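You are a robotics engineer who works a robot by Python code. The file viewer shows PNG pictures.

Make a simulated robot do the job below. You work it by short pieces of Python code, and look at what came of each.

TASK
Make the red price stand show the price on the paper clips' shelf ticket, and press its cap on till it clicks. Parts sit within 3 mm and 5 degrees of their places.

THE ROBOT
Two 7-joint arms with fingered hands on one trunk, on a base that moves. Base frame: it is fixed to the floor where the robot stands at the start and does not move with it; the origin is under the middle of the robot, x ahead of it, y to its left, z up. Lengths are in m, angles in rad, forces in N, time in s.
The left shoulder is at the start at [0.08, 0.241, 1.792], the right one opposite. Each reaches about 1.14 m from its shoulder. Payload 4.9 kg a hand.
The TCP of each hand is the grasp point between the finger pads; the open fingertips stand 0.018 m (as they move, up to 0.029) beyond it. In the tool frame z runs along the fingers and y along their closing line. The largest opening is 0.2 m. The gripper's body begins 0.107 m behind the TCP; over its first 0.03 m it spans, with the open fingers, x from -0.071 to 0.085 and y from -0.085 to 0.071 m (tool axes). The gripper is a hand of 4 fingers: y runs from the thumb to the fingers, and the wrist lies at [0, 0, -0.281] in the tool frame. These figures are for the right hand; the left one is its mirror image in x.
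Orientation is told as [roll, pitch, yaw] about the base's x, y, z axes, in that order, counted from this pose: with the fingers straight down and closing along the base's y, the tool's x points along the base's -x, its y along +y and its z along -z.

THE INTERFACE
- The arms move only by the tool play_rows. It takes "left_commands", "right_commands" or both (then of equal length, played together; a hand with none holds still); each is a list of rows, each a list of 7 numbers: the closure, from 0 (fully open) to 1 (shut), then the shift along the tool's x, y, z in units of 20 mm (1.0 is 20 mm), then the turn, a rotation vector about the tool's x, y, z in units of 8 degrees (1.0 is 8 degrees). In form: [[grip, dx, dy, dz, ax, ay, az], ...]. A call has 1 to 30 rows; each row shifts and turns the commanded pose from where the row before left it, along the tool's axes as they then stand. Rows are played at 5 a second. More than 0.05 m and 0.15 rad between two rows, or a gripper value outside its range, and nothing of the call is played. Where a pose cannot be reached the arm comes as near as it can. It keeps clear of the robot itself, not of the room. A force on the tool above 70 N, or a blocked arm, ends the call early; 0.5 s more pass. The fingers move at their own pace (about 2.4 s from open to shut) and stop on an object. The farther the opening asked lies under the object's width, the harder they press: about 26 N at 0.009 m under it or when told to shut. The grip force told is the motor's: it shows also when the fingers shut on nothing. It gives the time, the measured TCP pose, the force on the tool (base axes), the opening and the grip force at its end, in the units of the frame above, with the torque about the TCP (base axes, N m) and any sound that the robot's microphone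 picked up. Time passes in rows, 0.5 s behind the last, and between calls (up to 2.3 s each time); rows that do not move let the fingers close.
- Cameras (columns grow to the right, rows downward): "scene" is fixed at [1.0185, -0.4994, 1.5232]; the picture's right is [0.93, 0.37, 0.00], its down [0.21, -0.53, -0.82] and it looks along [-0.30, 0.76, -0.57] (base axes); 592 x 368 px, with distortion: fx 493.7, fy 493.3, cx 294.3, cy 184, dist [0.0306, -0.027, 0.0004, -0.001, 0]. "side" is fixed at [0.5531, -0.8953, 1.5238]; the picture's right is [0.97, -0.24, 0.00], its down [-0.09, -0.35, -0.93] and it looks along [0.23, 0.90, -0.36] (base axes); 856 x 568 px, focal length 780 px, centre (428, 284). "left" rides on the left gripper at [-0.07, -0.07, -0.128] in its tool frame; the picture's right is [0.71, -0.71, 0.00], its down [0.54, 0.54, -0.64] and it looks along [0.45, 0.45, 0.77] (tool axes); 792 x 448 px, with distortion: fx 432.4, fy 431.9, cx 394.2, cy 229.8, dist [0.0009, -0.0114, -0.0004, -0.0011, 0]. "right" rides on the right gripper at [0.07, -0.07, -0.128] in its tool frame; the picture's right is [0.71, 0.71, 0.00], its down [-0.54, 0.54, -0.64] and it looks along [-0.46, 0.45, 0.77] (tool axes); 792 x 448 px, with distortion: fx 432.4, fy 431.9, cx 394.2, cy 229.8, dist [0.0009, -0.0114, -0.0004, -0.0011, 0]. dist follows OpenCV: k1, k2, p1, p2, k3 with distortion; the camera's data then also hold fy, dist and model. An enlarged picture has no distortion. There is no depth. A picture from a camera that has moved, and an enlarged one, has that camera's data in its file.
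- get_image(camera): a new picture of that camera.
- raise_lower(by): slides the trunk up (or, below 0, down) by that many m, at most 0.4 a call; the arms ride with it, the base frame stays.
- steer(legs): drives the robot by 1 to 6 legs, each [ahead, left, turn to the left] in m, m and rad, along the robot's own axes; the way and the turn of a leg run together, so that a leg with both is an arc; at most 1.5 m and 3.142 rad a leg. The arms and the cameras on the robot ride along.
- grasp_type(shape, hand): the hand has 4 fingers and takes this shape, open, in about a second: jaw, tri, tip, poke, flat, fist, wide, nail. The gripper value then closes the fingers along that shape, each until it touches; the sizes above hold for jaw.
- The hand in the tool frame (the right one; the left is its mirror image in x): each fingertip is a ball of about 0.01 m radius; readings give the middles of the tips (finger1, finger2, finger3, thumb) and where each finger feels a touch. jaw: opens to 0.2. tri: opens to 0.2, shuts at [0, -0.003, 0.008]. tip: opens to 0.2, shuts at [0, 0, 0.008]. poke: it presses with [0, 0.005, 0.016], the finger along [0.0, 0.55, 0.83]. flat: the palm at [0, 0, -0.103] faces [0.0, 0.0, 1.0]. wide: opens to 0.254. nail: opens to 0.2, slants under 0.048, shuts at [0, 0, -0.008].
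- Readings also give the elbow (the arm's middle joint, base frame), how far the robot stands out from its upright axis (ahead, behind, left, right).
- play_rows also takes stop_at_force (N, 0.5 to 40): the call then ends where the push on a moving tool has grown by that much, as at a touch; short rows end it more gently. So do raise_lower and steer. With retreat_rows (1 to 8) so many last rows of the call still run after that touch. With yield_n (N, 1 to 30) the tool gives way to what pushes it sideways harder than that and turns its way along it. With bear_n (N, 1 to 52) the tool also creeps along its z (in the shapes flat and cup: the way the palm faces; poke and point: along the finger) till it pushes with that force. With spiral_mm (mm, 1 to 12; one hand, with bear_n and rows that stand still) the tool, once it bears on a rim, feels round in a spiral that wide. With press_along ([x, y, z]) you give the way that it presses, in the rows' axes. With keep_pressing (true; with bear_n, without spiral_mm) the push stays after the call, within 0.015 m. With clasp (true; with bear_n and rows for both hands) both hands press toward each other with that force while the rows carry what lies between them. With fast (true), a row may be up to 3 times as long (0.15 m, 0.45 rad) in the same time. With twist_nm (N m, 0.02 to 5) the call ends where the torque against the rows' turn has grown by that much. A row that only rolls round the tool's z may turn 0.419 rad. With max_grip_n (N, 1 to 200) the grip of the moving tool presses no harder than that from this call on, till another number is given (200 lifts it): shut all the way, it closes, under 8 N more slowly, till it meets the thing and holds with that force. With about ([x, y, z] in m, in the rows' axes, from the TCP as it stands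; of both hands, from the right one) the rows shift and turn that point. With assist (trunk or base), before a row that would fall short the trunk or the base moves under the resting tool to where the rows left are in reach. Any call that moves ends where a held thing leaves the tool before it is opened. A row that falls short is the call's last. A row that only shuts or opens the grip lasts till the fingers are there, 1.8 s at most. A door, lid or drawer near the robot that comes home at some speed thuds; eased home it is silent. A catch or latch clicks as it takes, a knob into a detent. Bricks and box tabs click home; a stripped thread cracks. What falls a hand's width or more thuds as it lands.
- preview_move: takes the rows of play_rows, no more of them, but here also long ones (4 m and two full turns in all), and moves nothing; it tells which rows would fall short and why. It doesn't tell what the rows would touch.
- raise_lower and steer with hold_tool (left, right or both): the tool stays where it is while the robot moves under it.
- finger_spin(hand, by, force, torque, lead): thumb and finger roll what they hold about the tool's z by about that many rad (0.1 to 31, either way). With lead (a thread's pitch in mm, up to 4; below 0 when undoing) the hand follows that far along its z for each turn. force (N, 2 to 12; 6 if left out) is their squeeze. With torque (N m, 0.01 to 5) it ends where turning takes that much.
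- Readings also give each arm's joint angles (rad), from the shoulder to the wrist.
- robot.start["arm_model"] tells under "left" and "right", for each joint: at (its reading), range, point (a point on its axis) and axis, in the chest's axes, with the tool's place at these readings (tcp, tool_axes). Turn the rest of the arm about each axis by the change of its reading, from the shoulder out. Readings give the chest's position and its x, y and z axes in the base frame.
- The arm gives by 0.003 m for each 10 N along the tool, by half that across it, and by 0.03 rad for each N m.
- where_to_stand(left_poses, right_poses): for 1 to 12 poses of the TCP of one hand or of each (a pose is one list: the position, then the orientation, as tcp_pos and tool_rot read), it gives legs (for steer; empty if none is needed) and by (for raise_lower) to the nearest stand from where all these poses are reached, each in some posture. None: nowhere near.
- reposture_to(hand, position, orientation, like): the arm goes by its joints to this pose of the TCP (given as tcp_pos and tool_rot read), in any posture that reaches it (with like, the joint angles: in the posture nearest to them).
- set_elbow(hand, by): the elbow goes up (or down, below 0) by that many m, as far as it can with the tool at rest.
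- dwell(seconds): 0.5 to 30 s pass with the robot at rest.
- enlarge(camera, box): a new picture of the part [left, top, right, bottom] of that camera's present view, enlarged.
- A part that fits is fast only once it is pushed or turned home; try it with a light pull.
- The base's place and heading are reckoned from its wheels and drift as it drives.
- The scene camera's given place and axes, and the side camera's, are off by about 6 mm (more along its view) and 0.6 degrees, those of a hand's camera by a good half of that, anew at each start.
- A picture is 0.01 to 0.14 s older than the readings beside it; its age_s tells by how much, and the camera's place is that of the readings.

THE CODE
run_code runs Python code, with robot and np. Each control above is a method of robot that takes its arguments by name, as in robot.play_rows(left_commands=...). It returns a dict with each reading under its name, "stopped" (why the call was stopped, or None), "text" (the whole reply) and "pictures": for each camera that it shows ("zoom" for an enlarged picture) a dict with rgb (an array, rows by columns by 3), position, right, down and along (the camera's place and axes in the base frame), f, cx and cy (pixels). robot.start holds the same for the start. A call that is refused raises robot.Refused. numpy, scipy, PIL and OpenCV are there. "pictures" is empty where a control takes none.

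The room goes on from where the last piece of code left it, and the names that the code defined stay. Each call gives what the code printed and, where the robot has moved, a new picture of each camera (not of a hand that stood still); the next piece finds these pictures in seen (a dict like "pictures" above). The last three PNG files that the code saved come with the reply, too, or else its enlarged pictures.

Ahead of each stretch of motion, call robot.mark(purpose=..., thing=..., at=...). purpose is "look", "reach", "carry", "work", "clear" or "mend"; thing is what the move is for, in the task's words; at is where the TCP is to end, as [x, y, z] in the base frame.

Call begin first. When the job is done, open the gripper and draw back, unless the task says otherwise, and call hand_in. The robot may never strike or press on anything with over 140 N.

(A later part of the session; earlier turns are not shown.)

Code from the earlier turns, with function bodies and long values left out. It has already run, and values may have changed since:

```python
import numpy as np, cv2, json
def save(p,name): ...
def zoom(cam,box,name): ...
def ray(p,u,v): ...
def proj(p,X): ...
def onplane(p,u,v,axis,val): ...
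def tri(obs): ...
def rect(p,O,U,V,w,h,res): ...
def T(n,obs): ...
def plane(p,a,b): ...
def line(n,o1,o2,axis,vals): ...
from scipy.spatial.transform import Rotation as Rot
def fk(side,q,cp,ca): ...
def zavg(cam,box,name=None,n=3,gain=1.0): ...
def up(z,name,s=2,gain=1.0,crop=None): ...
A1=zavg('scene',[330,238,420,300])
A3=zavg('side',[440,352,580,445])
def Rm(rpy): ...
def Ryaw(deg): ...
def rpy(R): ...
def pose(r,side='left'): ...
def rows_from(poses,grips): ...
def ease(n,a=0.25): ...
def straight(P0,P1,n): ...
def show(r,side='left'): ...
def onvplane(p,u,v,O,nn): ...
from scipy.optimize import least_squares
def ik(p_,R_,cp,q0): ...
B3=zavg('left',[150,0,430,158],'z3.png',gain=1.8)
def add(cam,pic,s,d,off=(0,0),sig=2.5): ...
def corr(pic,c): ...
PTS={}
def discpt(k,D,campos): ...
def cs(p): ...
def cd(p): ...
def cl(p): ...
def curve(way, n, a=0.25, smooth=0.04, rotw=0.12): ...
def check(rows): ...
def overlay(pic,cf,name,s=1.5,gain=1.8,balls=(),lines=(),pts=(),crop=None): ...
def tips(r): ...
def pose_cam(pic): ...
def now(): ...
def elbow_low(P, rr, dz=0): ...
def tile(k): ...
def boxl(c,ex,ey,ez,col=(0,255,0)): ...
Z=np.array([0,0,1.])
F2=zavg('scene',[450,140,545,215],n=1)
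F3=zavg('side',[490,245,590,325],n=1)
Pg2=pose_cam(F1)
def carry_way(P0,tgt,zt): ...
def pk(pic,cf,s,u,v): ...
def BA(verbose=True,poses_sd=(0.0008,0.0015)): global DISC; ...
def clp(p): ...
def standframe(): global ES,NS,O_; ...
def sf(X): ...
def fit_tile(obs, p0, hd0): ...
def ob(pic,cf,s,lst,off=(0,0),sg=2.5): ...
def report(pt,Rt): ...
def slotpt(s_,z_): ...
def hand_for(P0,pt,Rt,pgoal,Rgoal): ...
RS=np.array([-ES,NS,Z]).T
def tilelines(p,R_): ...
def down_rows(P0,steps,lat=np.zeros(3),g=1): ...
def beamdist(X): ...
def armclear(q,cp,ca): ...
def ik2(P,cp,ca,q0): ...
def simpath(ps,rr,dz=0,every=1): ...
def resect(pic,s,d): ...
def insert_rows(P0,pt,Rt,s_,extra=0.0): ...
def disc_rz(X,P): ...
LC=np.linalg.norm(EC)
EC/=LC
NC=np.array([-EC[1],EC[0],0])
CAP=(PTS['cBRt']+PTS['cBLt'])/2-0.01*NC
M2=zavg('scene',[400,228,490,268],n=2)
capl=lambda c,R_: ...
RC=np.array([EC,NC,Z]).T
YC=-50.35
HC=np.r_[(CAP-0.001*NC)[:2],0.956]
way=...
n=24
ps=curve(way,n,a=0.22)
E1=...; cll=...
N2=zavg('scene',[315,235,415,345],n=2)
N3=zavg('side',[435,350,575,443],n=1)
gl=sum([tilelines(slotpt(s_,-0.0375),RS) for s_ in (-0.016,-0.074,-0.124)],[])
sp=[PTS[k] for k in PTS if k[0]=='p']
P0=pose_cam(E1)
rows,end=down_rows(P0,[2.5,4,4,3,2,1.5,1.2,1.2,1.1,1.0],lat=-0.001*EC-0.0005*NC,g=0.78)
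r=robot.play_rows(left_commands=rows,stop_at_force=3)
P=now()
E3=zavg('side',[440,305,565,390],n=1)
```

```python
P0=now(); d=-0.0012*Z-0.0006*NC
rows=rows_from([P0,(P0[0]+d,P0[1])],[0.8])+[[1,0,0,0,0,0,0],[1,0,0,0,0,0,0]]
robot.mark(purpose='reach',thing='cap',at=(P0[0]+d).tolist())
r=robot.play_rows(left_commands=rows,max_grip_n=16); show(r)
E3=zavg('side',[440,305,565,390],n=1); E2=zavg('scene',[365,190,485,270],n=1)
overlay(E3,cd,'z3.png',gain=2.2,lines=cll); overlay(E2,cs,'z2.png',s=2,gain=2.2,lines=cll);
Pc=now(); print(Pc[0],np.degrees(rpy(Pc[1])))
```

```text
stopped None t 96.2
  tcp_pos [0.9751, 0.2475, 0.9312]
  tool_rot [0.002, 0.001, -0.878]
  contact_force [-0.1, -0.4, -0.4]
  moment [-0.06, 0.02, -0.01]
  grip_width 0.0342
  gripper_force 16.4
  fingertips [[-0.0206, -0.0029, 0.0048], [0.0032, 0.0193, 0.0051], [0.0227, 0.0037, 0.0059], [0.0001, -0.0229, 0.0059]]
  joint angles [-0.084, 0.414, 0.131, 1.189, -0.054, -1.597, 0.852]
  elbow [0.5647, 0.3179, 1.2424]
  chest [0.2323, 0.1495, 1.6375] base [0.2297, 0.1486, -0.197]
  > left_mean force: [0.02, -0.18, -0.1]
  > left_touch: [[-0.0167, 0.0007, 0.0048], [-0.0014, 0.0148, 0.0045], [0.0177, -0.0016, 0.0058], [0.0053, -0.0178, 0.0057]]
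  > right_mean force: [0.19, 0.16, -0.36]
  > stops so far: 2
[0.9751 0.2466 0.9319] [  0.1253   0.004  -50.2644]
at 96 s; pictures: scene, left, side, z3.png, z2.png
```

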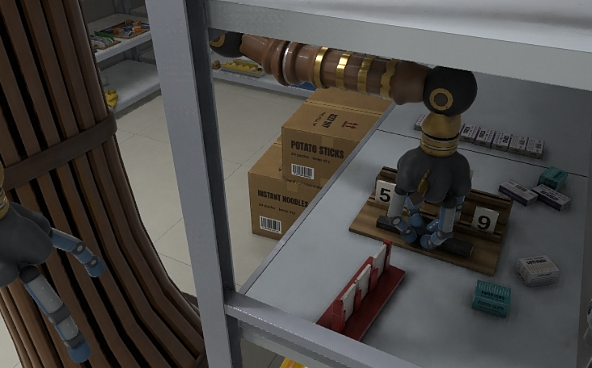

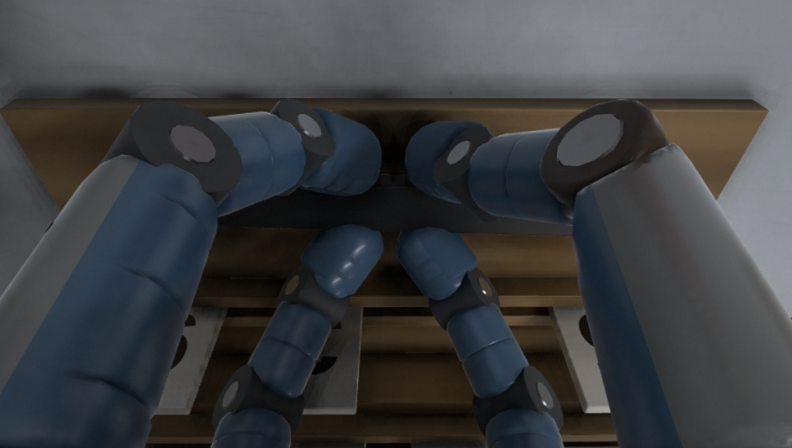

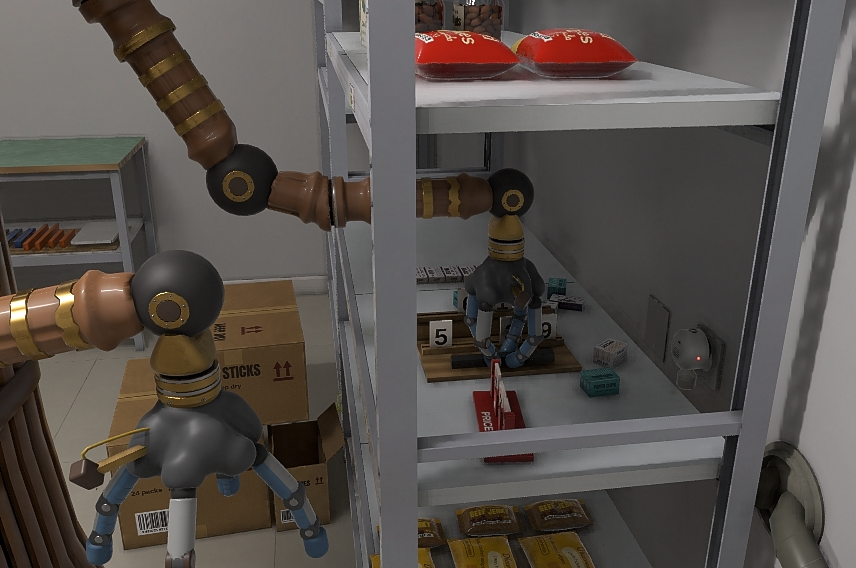

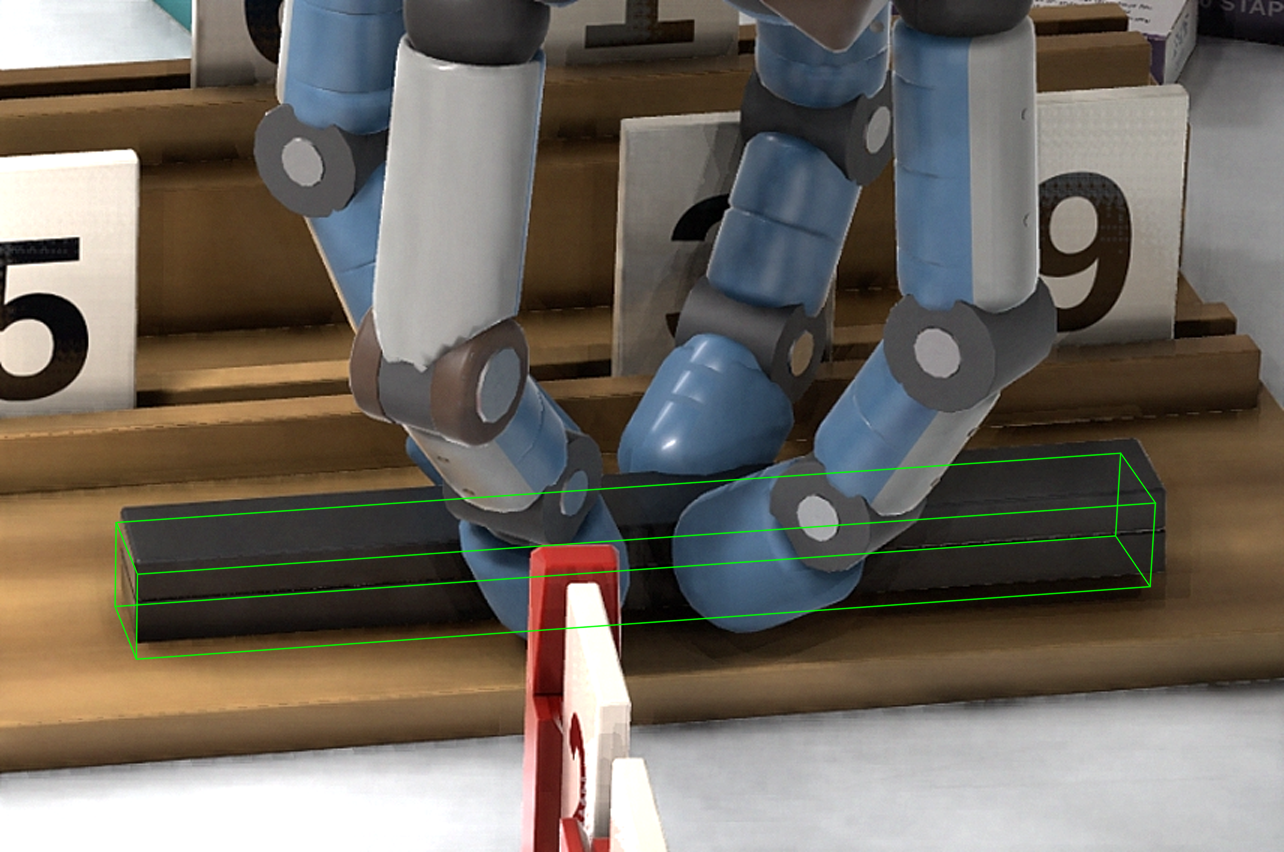

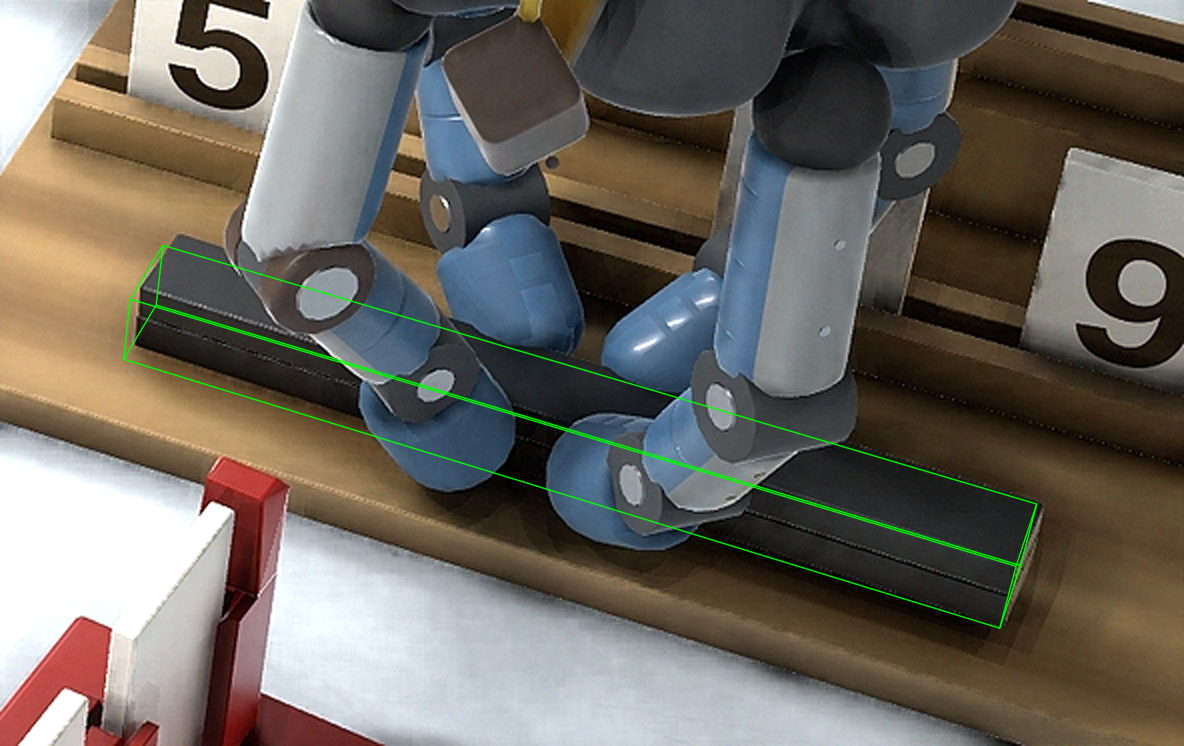

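```python
obs=ob(E3,cd,1.5,[(139,642,(-89,-10,0)),(137,563,(-89,-10,15.7)),(122,507,(-88.8,9.8,15.8)),(1139,439,(88.8,9.8,15.8)),(1164,491,(89,-10,15.7)),(1163,571,(89,-10,0))])+\
    ob(E2,cs,2,[(136,345,(-89,-10,0)),(141,289,(-89,-10,15.7)),(177,235,(-88.8,9.8,15.8)),(1043,505,(88.8,9.8,15.8)),(1003,628,(89,-10,0)),(1017,567,(89,-10,15.7))])
pc,Rc_=fit_tile(obs,CAP-0.014*Z,-7); print(pc,pc-(CAP-0.016*Z),np.degrees(Rot.from_matrix(RC.T@Rc_).as_rotvec()))
# tops of the end posts
a=T('far top FL',[pk(A1,cs,2,713,12),(cd(A3),150+343/2,90/2)]); b=T('far top FR',[pk(A1,cs,2,786,39),(cd(A3),150+427/2,89/2)])
print(sf(a),sf(b),sf(PTS['p4TL']),sf(PTS['p4TR']))
P0=Pc
P1=hand_for(P0,pc,Rc_,slotpt(-0.070,0.023+0.007),RS); print(P1[0],np.degrees(rpy(P1[1])))
zt=P1[0][2]+0.007
way=[P0,(P0[0]+[0,-0.002,0.03],P0[1]),(np.array([0.974,0.232,zt-0.01]),Ryaw(-54)),(np.array([0.958,0.16,zt]),Ryaw(-95)),(np.r_[P1[0][:2]+[0.005,0.008],zt-0.001],P1[1]),P1]
n=25; ps=curve(way,n,a=0.22); rows=rows_from(ps,[1]*n); print(check(rows)); simpath(ps,r,every=3)
for p_ in ps[::2]:
    dR=p_[1]@P0[1].T; c=p_[0]+dR@(pc-P0[0]); print('ends',c-0.089*(dR@Rc_)[:,0],c+0.089*(dR@Rc_)[:,0])
```

```text
res [-0.6  0.7 -0.1 -0.5  0.3  0.1 -0.4  0.2  1.6  0.5  0.5  1.  -0.1  0.5
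 -0.4 -0.5  0.4 -0.3 -0.2 -1.   0.1 -0.7 -0.1 -0.6]
[0.977  0.2471 0.9221] [ 0.0014 -0.0003  0.0029] [ 1.3974 -1.4026 -2.9856]
far top FL [0.9237 0.1486 0.9826] [0.0001 0.0001]
far top FR [0.9345 0.1471 0.9823] [0.0002 0.0002]
[12.9  1.4 24. ] [13.7 12.2 23.7] [-147.7    1.7   22.8] [-147.7   12.5   23. ]
[0.9111 0.068  0.9984] [  -1.8535    0.0621 -144.3156]
(np.float64(0.019230487799084803), np.float64(0.13823950719153255))
[0.9751 0.2466 0.9319] q6 -1.59 q3 0.13 q7 0.85 forearm/elbow to beam (np.float64(0.136), np.float64(0.194))
[0.9751 0.2461 0.946 ] q6 -1.62 q3 0.13 q7 0.85 forearm/elbow to beam (np.float64(0.129), np.float64(0.195))
[0.9745 0.2369 0.9891] q6 -1.72 q3 0.12 q7 0.83 forearm/elbow to beam (np.float64(0.107), np.float64(0.194))
[0.9705 0.2103 1.0013] q6 -1.75 q3 0.07 q7 0.67 forearm/elbow to beam (np.float64(0.1), np.float64(0.192))
[0.9624 0.1753 1.005 ] q6 -1.76 q3 -0.0 q7 0.38 forearm/elbow to beam (np.float64(0.097), np.float64(0.19))
[0.952  0.1434 1.0054] q6 -1.76 q3 -0.08 q7 0.1 forearm/elbow to beam (np.float64(0.096), np.float64(0.189))
[0.9377 0.1139 1.0052] q6 -1.77 q3 -0.17 q7 -0.22 forearm/elbow to beam (np.float64(0.095), np.float64(0.186))
[0.9211 0.0849 1.0046] q6 -1.78 q3 -0.22 q7 -0.39 forearm/elbow to beam (np.float64(0.094), np.float64(0.186))
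[0.9118 0.0692 0.9993] q6 -1.76 q3 -0.23 q7 -0.38 forearm/elbow to beam (np.float64(0.096), np.float64(0.189))
[0.9111 0.068  0.9984] q6 -1.76 q3 -0.23 q7 -0.37 forearm/elbow to beam (np.float64(0.096), np.float64(0.189))
ends [0.8889 0.2601 0.92  ] [1.065  0.2342 0.9242]
ends [0.8889 0.26   0.9263] [1.065  0.2341 0.9306]
ends [0.8889 0.2586 0.9448] [1.065  0.2328 0.949 ]
ends [0.8888 0.2535 0.9773] [1.0638 0.2212 0.9814]
ends [0.8892 0.2471 0.9874] [1.0593 0.1947 0.9914]
ends [0.8925 0.2426 0.9913] [1.0475 0.1551 0.9953]
ends [0.9001 0.2364 0.9933] [1.0282 0.113  0.9973]
ends [0.9092 0.2272 0.9937] [1.0058 0.0778 0.9976]
ends [0.9219 0.217  0.9942] [0.976  0.0474 0.9969]
ends [0.9348 0.2013 0.9948] [0.9421 0.0235 0.996 ]
ends [0.9405 0.1799 0.9949] [0.9126 0.0041 0.9952]
ends [0.9364 0.1632 0.9946] [ 0.8983 -0.0107  0.9946]
ends [0.9311 0.1545 0.9896] [ 0.8929 -0.0194  0.9896]
at 96 s; pictures: none, as the robot has not moved
```

```python
robot.mark(purpose='carry',thing='cap',at=P1[0].tolist())
r=robot.play_rows(left_commands=rows); show(r)
P=now(); print('err',P[0]-P1[0],np.degrees(rpy(P[1])-rpy(P1[1])))
Q1=zavg('scene',[345,222,425,272],n=2); Q2=zavg('scene',[305,280,385,330],n=2); Q3=zavg('side',[435,335,575,428],n=2)
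gl=capl(slotpt(-0.070,0.030),RS)
overlay(Q1,cs,'z1.png',s=2,gain=2.5,lines=gl); overlay(Q2,cs,'z2.png',s=2,gain=2.5,lines=gl); overlay(Q3,cd,'z3.png',s=2,gain=2.5,lines=gl,crop=[400,0,1300,1136]);
```

```text
stopped None t 101.8
  tcp_pos [0.9123, 0.0675, 0.9989]
  tool_rot [-0.034, -0.001, -2.523]
  contact_force [-0.6, -0.1, 0.8]
  moment [-0.04, 0.01, -0.03]
  grip_width 0.0351
  gripper_force 16.1
  fingertips [[-0.022, -0.0014, 0.0066], [0.0021, 0.0213, 0.0064], [0.0225, 0.004, 0.0058], [0.0001, -0.0229, 0.0059]]
  joint angles [-0.15, 0.442, -0.23, 1.314, 0.089, -1.773, -0.38]
  elbow [0.5624, 0.2848, 1.248]
  chest [0.2345, 0.1467, 1.6374] base [0.2297, 0.1486, -0.197]
  > left_touch: [[-0.0172, 0.0034, 0.0085], [-0.0026, 0.0172, 0.0057], [0.0183, -0.0019, 0.0068], [0.005, -0.0181, 0.0056]]
  > stops so far: 2
err [ 0.0007 -0.0001  0.0005] [-0.028  -0.1284 -0.2544]
at 102 s; pictures: scene, left, side, z1.png, z2.png, z3.png
```

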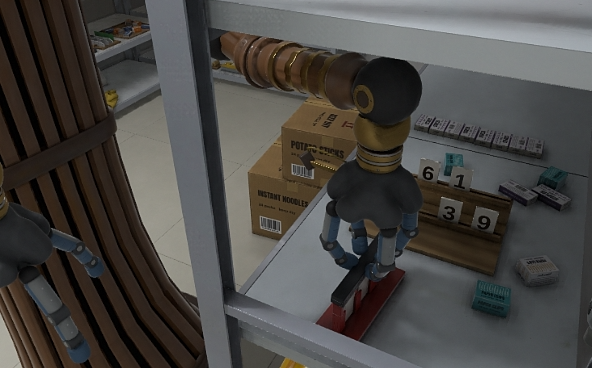

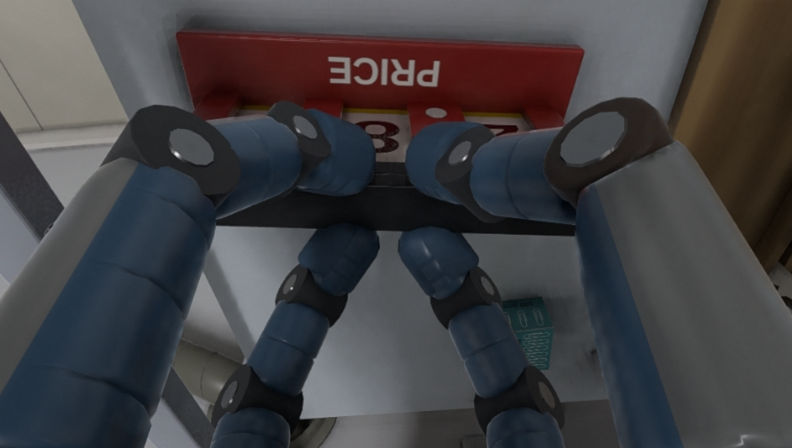

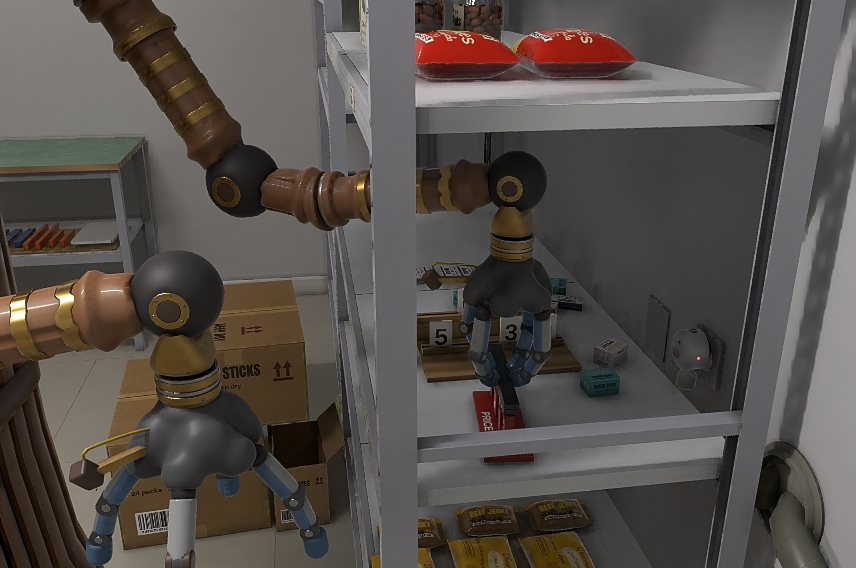

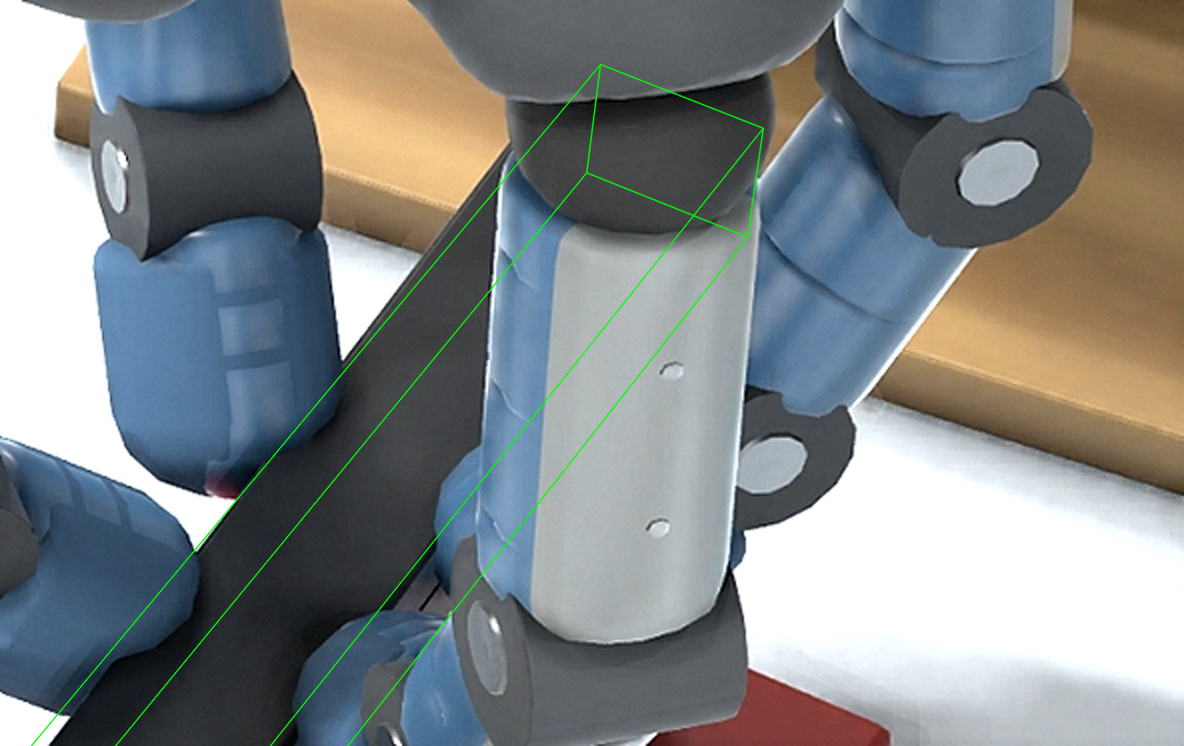

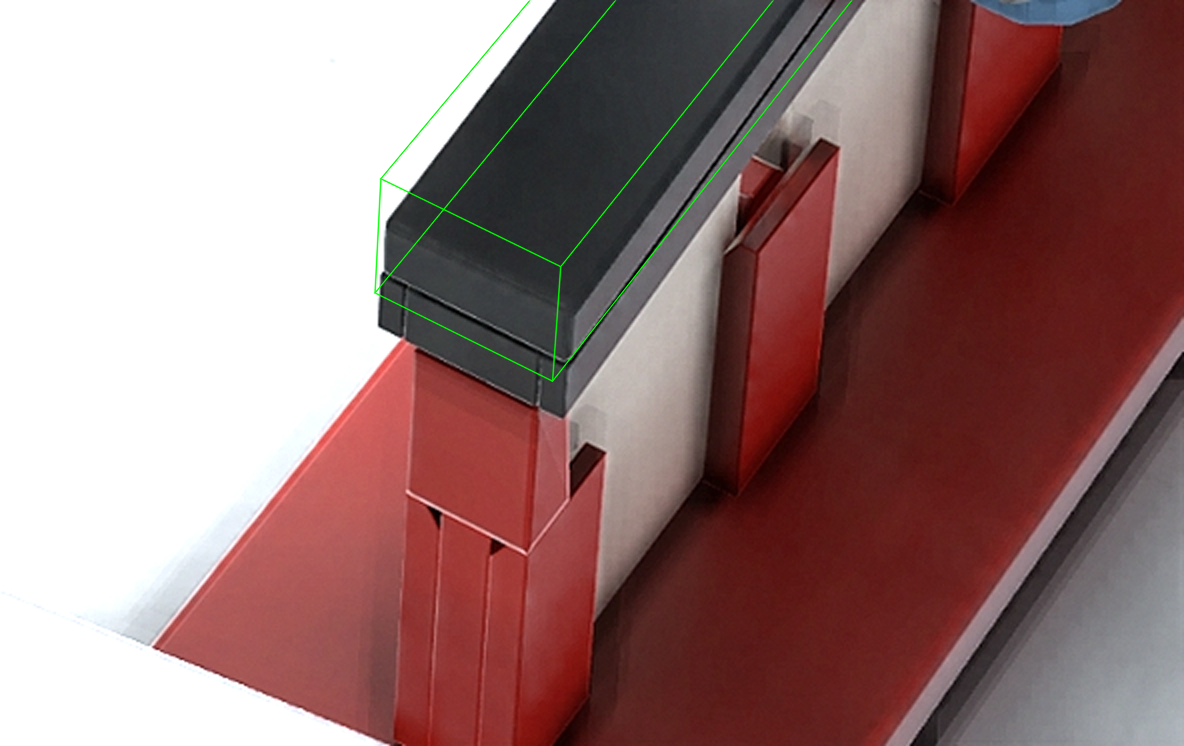

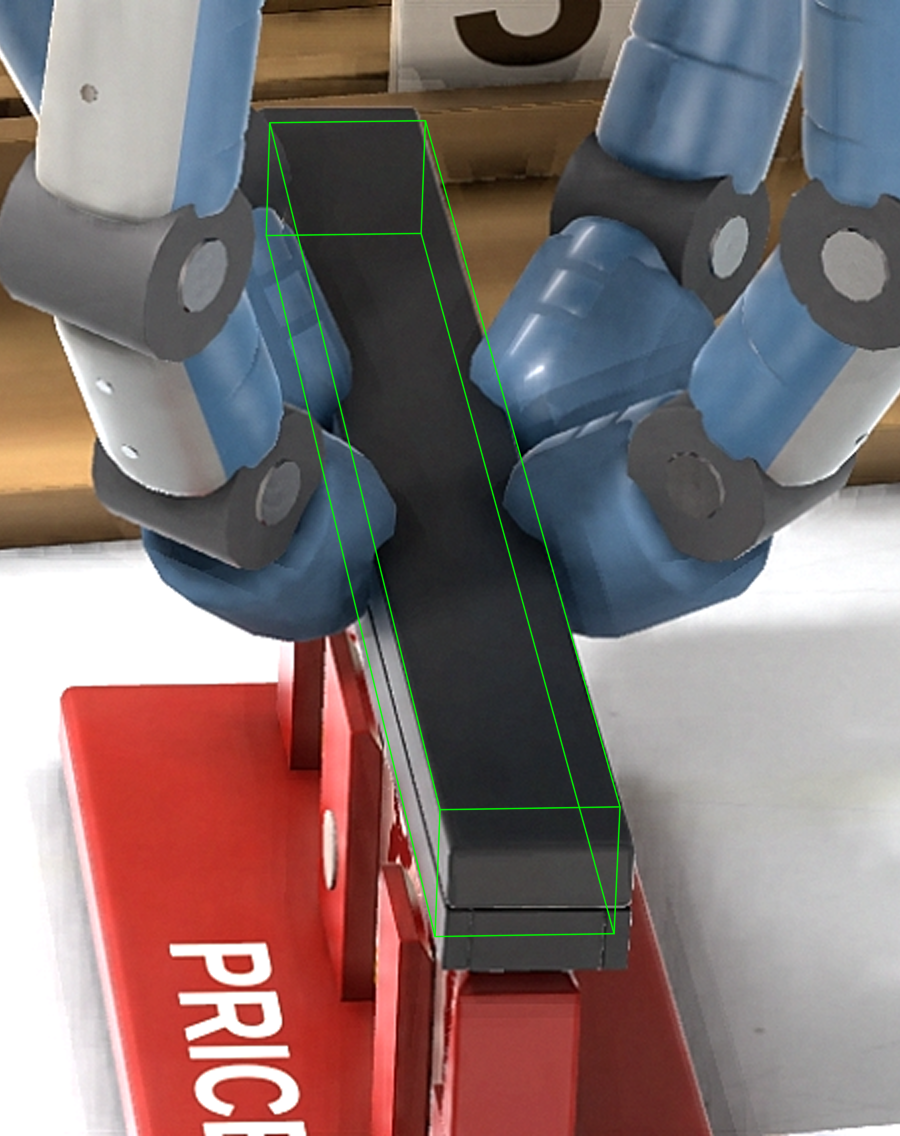

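```python
Q4=zavg('left',[200,95,590,260],n=2); up(Q4,'z1.png',1.75,3.0)
Q5=zavg('left',[160,15,600,130],n=2); up(Q5,'z2.png',1.75,2.0)
print({k:np.round(proj(cl(Q5),PTS[k])[0]*1.75).tolist() for k in ['Eb','Et','Pb','Pt','sbFL','p2FNb','p1FNb']})
```

```text
{'Eb': [528.0, 190.0], 'Et': [599.0, 275.0], 'Pb': [881.0, 205.0], 'Pt': [873.0, 286.0], 'sbFL': [1340.0, 172.0], 'p2FNb': [779.0, 332.0], 'p1FNb': [1139.0, 345.0]}
at 102 s; pictures: z1.png, z2.png
```

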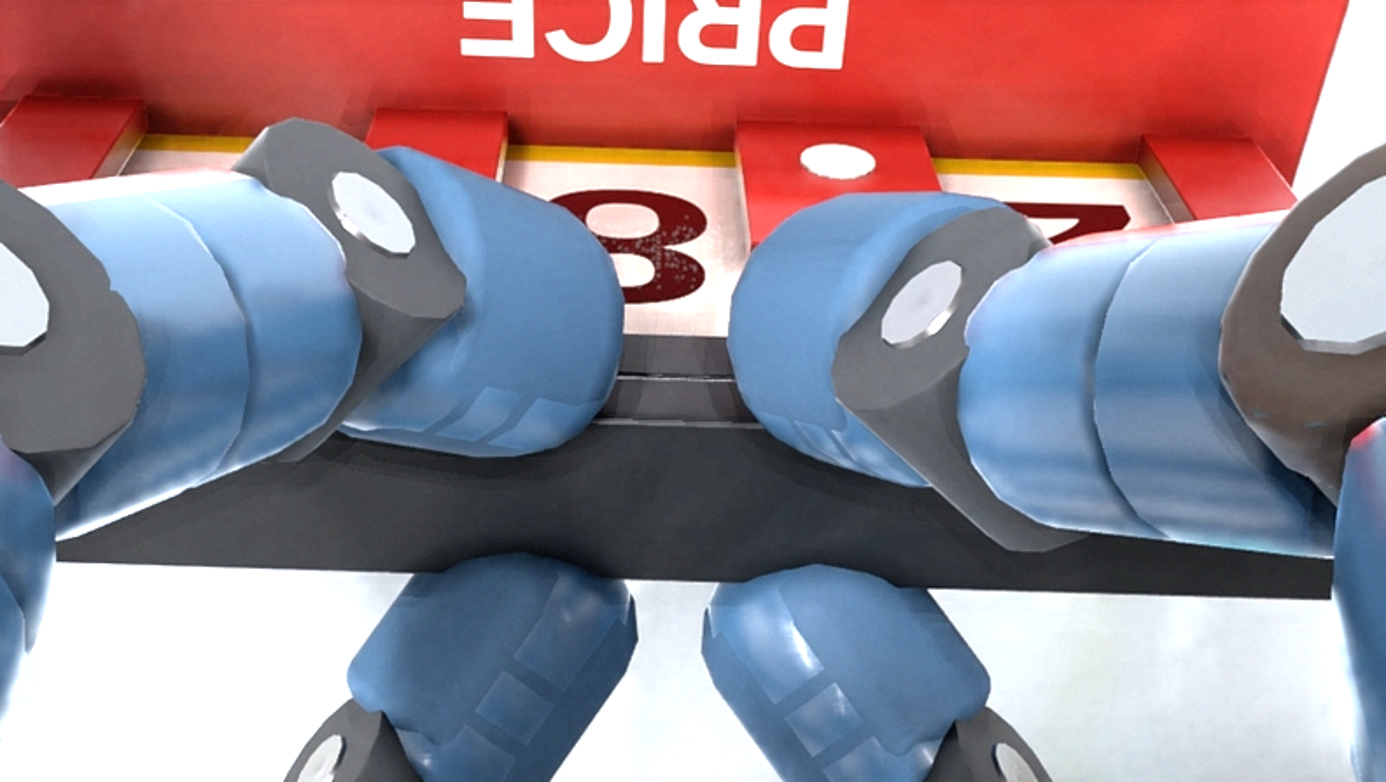

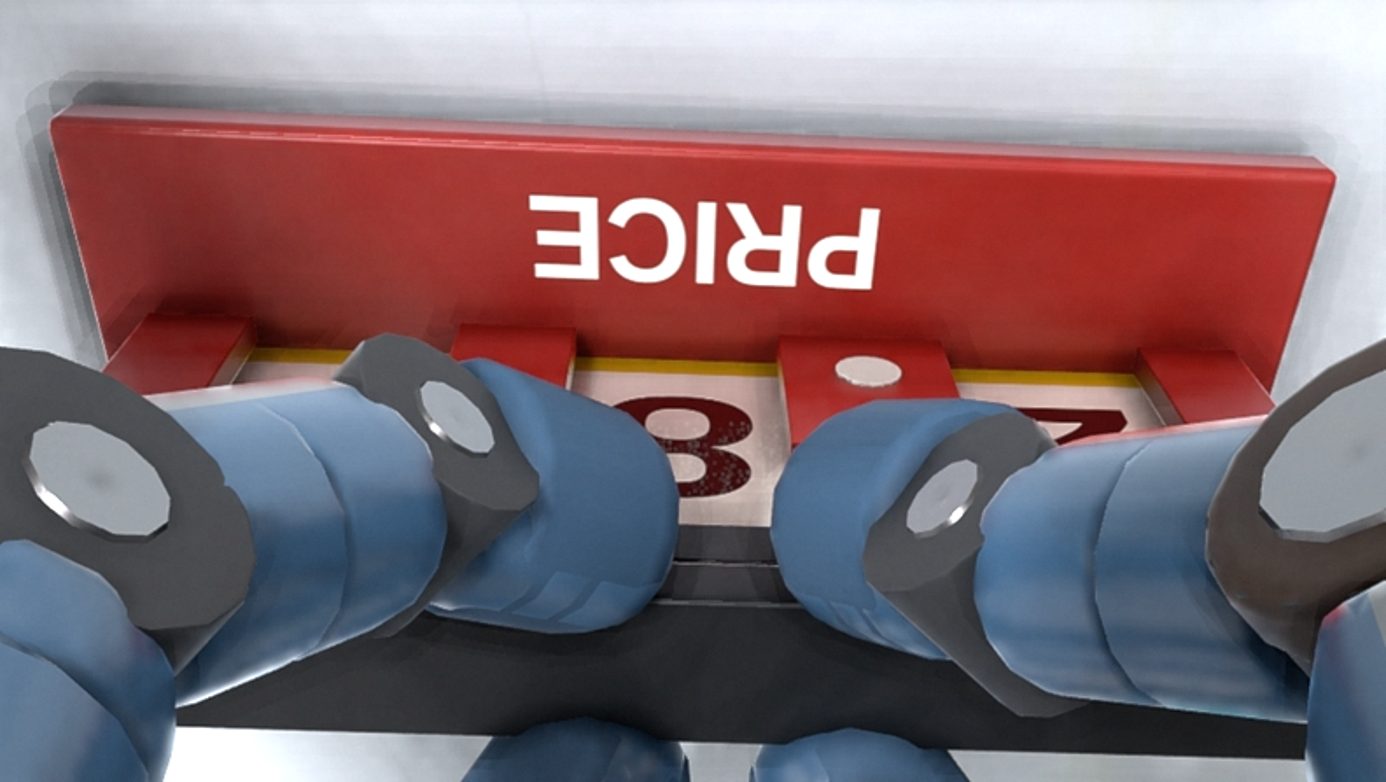

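```python
cj=resect(Q5,1.75,{'Eb':(529,195),'Et':(599,279),'Pb':(880,209),'Pt':(873,290),'p2FNb':(779,336),'p1FNb':(1137,348)})
def fit_cap(obs,lobs,p0,hd0=-102.4):
    Rb=Rot.from_euler('z',hd0,degrees=True).as_matrix()
    def f(x):
        R_=Rot.from_rotvec(x[3:]).as_matrix()@Rb; out=[]
        for q,u,v,m,sg in obs: out+=list((proj(q,x[:3]+R_@np.array(m)/1000)[0]-[u,v])/sg)
        for q,u,v,m,sg in lobs:
            A=proj(q,[x[:3]+R_@np.array([-60,*m])/1000,x[:3]+R_@np.array([60,*m])/1000]); t=A[1]-A[0]; t/=np.linalg.norm(t)
            out.append((t[0]*(v-A[0,1])-t[1]*(u-A[0,0]))/sg)
        return np.array(out)
    s=least_squares(f,np.r_[p0,0,0,0],x_scale=[.001]*3+[.01]*3); print('res',np.round(s.fun,1)); print('sd',np.sqrt(np.diag(np.linalg.inv(s.jac.T@s.jac))))
    return s.x[:3],Rot.from_rotvec(s.x[3:]).as_matrix()@Rb
def capreport(pc,Rc_):
    print('centre',sf(pc),'near end',sf(pc+0.089*Rc_[:,0]),'far end',sf(pc-0.089*Rc_[:,0]),'rot (roll,pitch,yaw)',np.degrees(Rot.from_matrix(RS.T@Rc_).as_rotvec()))
obs=ob(Q2,cs,2,[(378,326,(89,-10.2,0)),(563,418,(89,10.2,0)),(381,273,(89,-10.2,8)),(567,363,(89,10.2,8))])+\
    ob(Q3,cd,2,[(443,968,(89,-10.2,0)),(628,968,(89,10.2,0)),(445,907,(89,-10.2,8)),(631,906,(89,10.2,8)),(417,108,(-88.6,9.6,16))],off=(200,0))
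lobs=ob(Q4,cj,1.75,[(60,560,(9.9,15.7)),(670,579,(9.9,15.7)),(1328,599,(9.9,15.7)),(675,336,(-10.2,0)),(675,377,(-10.2,8))])+\
     ob(Q1,cs,2,[(510,145,(-9.9,15.7)),(345,362,(-9.9,15.7)),(196,552,(-9.9,15.7)),(48,745,(-9.9,15.7))])+\
     ob(Q2,cs,2,[(553,0,(-9.9,15.7)),(864,0,(10.2,0))])
pc,Rc_=fit_cap(obs,lobs,slotpt(-0.07,0.029)); capreport(pc,Rc_)
overlay(Q3,cd,'z3.png',s=2,gain=2.5,lines=capl(pc,Rc_),crop=[400,0,1300,1136]); overlay(Q2,cs,'z2.png',s=2,gain=2.5,lines=capl(pc,Rc_));
```

```text
resect [ 0.0001 -0.0003 -0.0005  0.0003  0.0001  0.0002] [-0.2 -0.2 -0.1 -0.   0.3  0.  -0.2 -0.1 -0.3 -0.2  0.6  0.4]
res [ 0.3  0.5 -0.8 -0.3  0.   0.1 -0.9  0.1 -0.1  0.2 -1.3 -0.7  0.7 -0.1
 -0.8 -0.5 -2.2 -0.   0.3  0.4  0.6  0.1  0.2  0.5 -0.   1.   0.9  1.1
 -0.3]
sd [0.0001 0.0002 0.0001 0.003  0.0097 0.0014]
centre [-70.5   6.6  29.3] near end [-159.4    8.1   26. ] far end [18.4  5.1 32.6] rot (roll,pitch,yaw) [-0.878   2.0923  0.9819]
at 102 s; pictures: z3.png, z2.png
```

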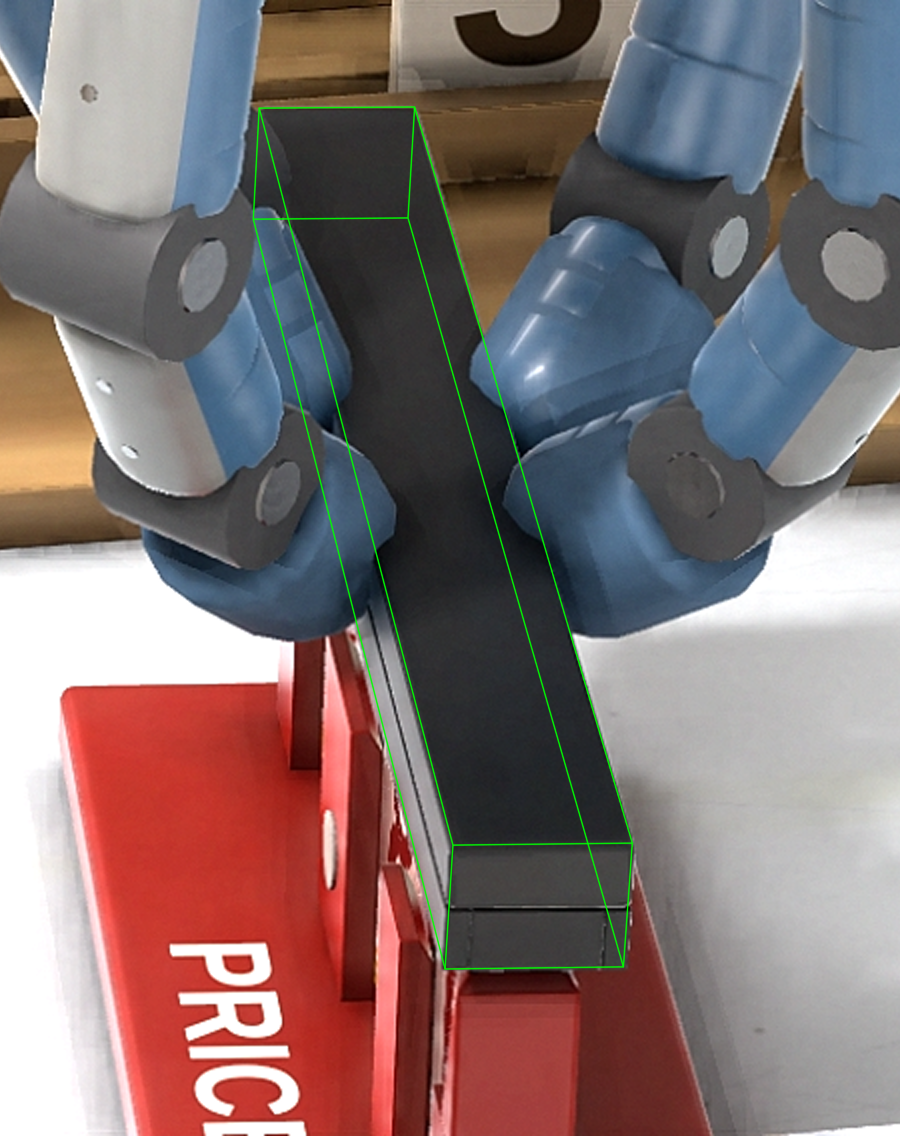

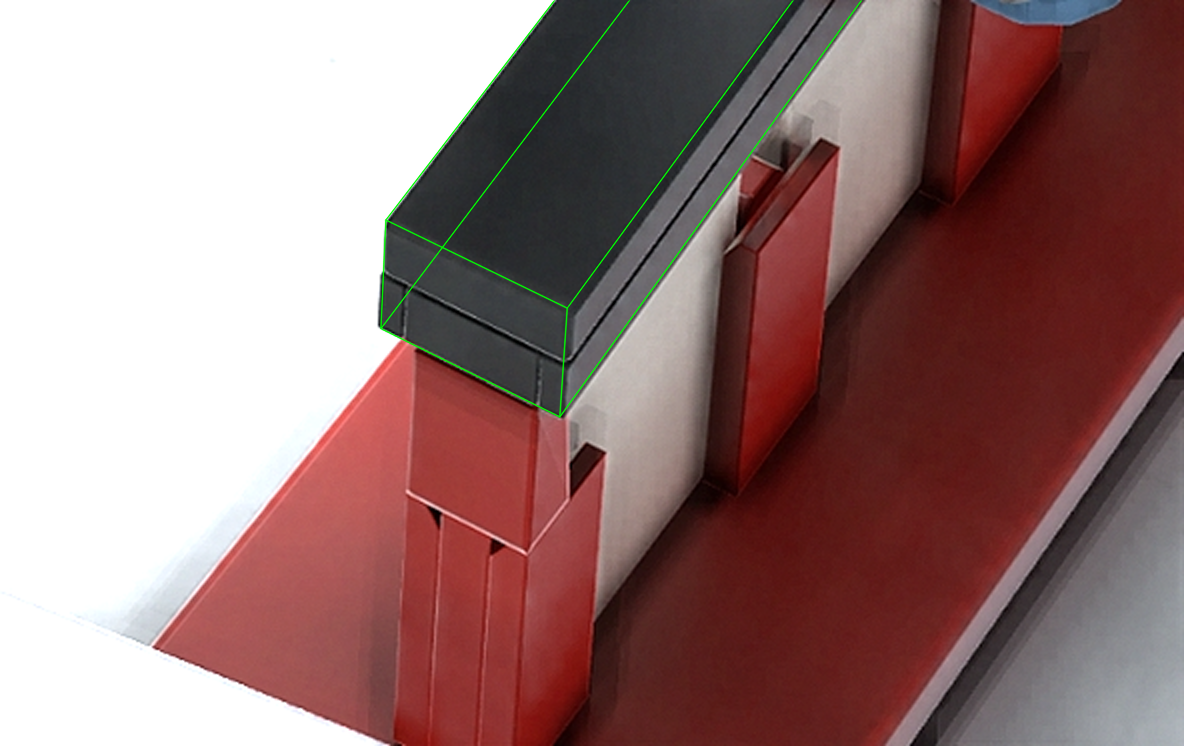

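```python
P0=pose_cam(Q4)
P1=hand_for(P0,pc,Rc_,slotpt(-0.070,0.0258),RS); print(P1[0]-P0[0],np.degrees(rpy(P1[1])))
n=4; rows=rows_from(straight(P0,P1,n),[1]*n)
robot.mark(purpose='carry',thing='cap',at=P1[0].tolist())
r=robot.play_rows(left_commands=rows); show(r)
P=now(); print('err',P[0]-P1[0],np.degrees(rpy(P[1])-rpy(P1[1])))
Q1=zavg('scene',[345,222,425,272],n=2); Q2=zavg('scene',[305,280,385,330],n=2); Q3=zavg('side',[435,335,575,428],n=2); Q4=zavg('left',[200,95,590,260],n=2)
gl=capl(slotpt(-0.070,0.0258),RS)
overlay(Q4,cl,'z1.png',s=1.75,gain=2.5,lines=gl,pts=[PTS[k] for k in ['Et','Pt','p2FNb','p1FNb']]); overlay(Q2,cs,'z2.png',s=2,gain=2.5,lines=gl); overlay(Q3,cd,'z3.png',s=2,gain=2.5,lines=gl,crop=[400,0,1300,1136]);
```

```text
[ 0.0004  0.0008 -0.0036] [   0.1826   -1.0092 -145.5713]
stopped None t 103.3
  tcp_pos [0.9104, 0.068, 0.9958]
  tool_rot [0.005, -0.021, -2.54]
  contact_force [-1.1, -0.2, 0.2]
  moment [0.01, 0.01, -0.01]
  grip_width 0.0347
  gripper_force 15.7
  fingertips [[-0.022, -0.0014, 0.0066], [0.0021, 0.0213, 0.0064], [0.0222, 0.0026, 0.0059], [0.0001, -0.0229, 0.0059]]
  joint angles [-0.14, 0.422, -0.222, 1.335, 0.112, -1.751, -0.408]
  elbow [0.559, 0.2897, 1.2454]
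  chest [0.2344, 0.1468, 1.6374] base [0.2297, 0.1486, -0.197]
  > left_touch: [[-0.0181, 0.003, 0.0083], [-0.0022, 0.0175, 0.0078], [0.0179, -0.0027, 0.006], [0.005, -0.018, 0.0057]]
  > stops so far: 2
err [-0.0012 -0.001  -0.0003] [ 0.0138 -0.1633  0.0997]
at 103 s; pictures: scene, left, side, z1.png, z2.png, z3.png
```

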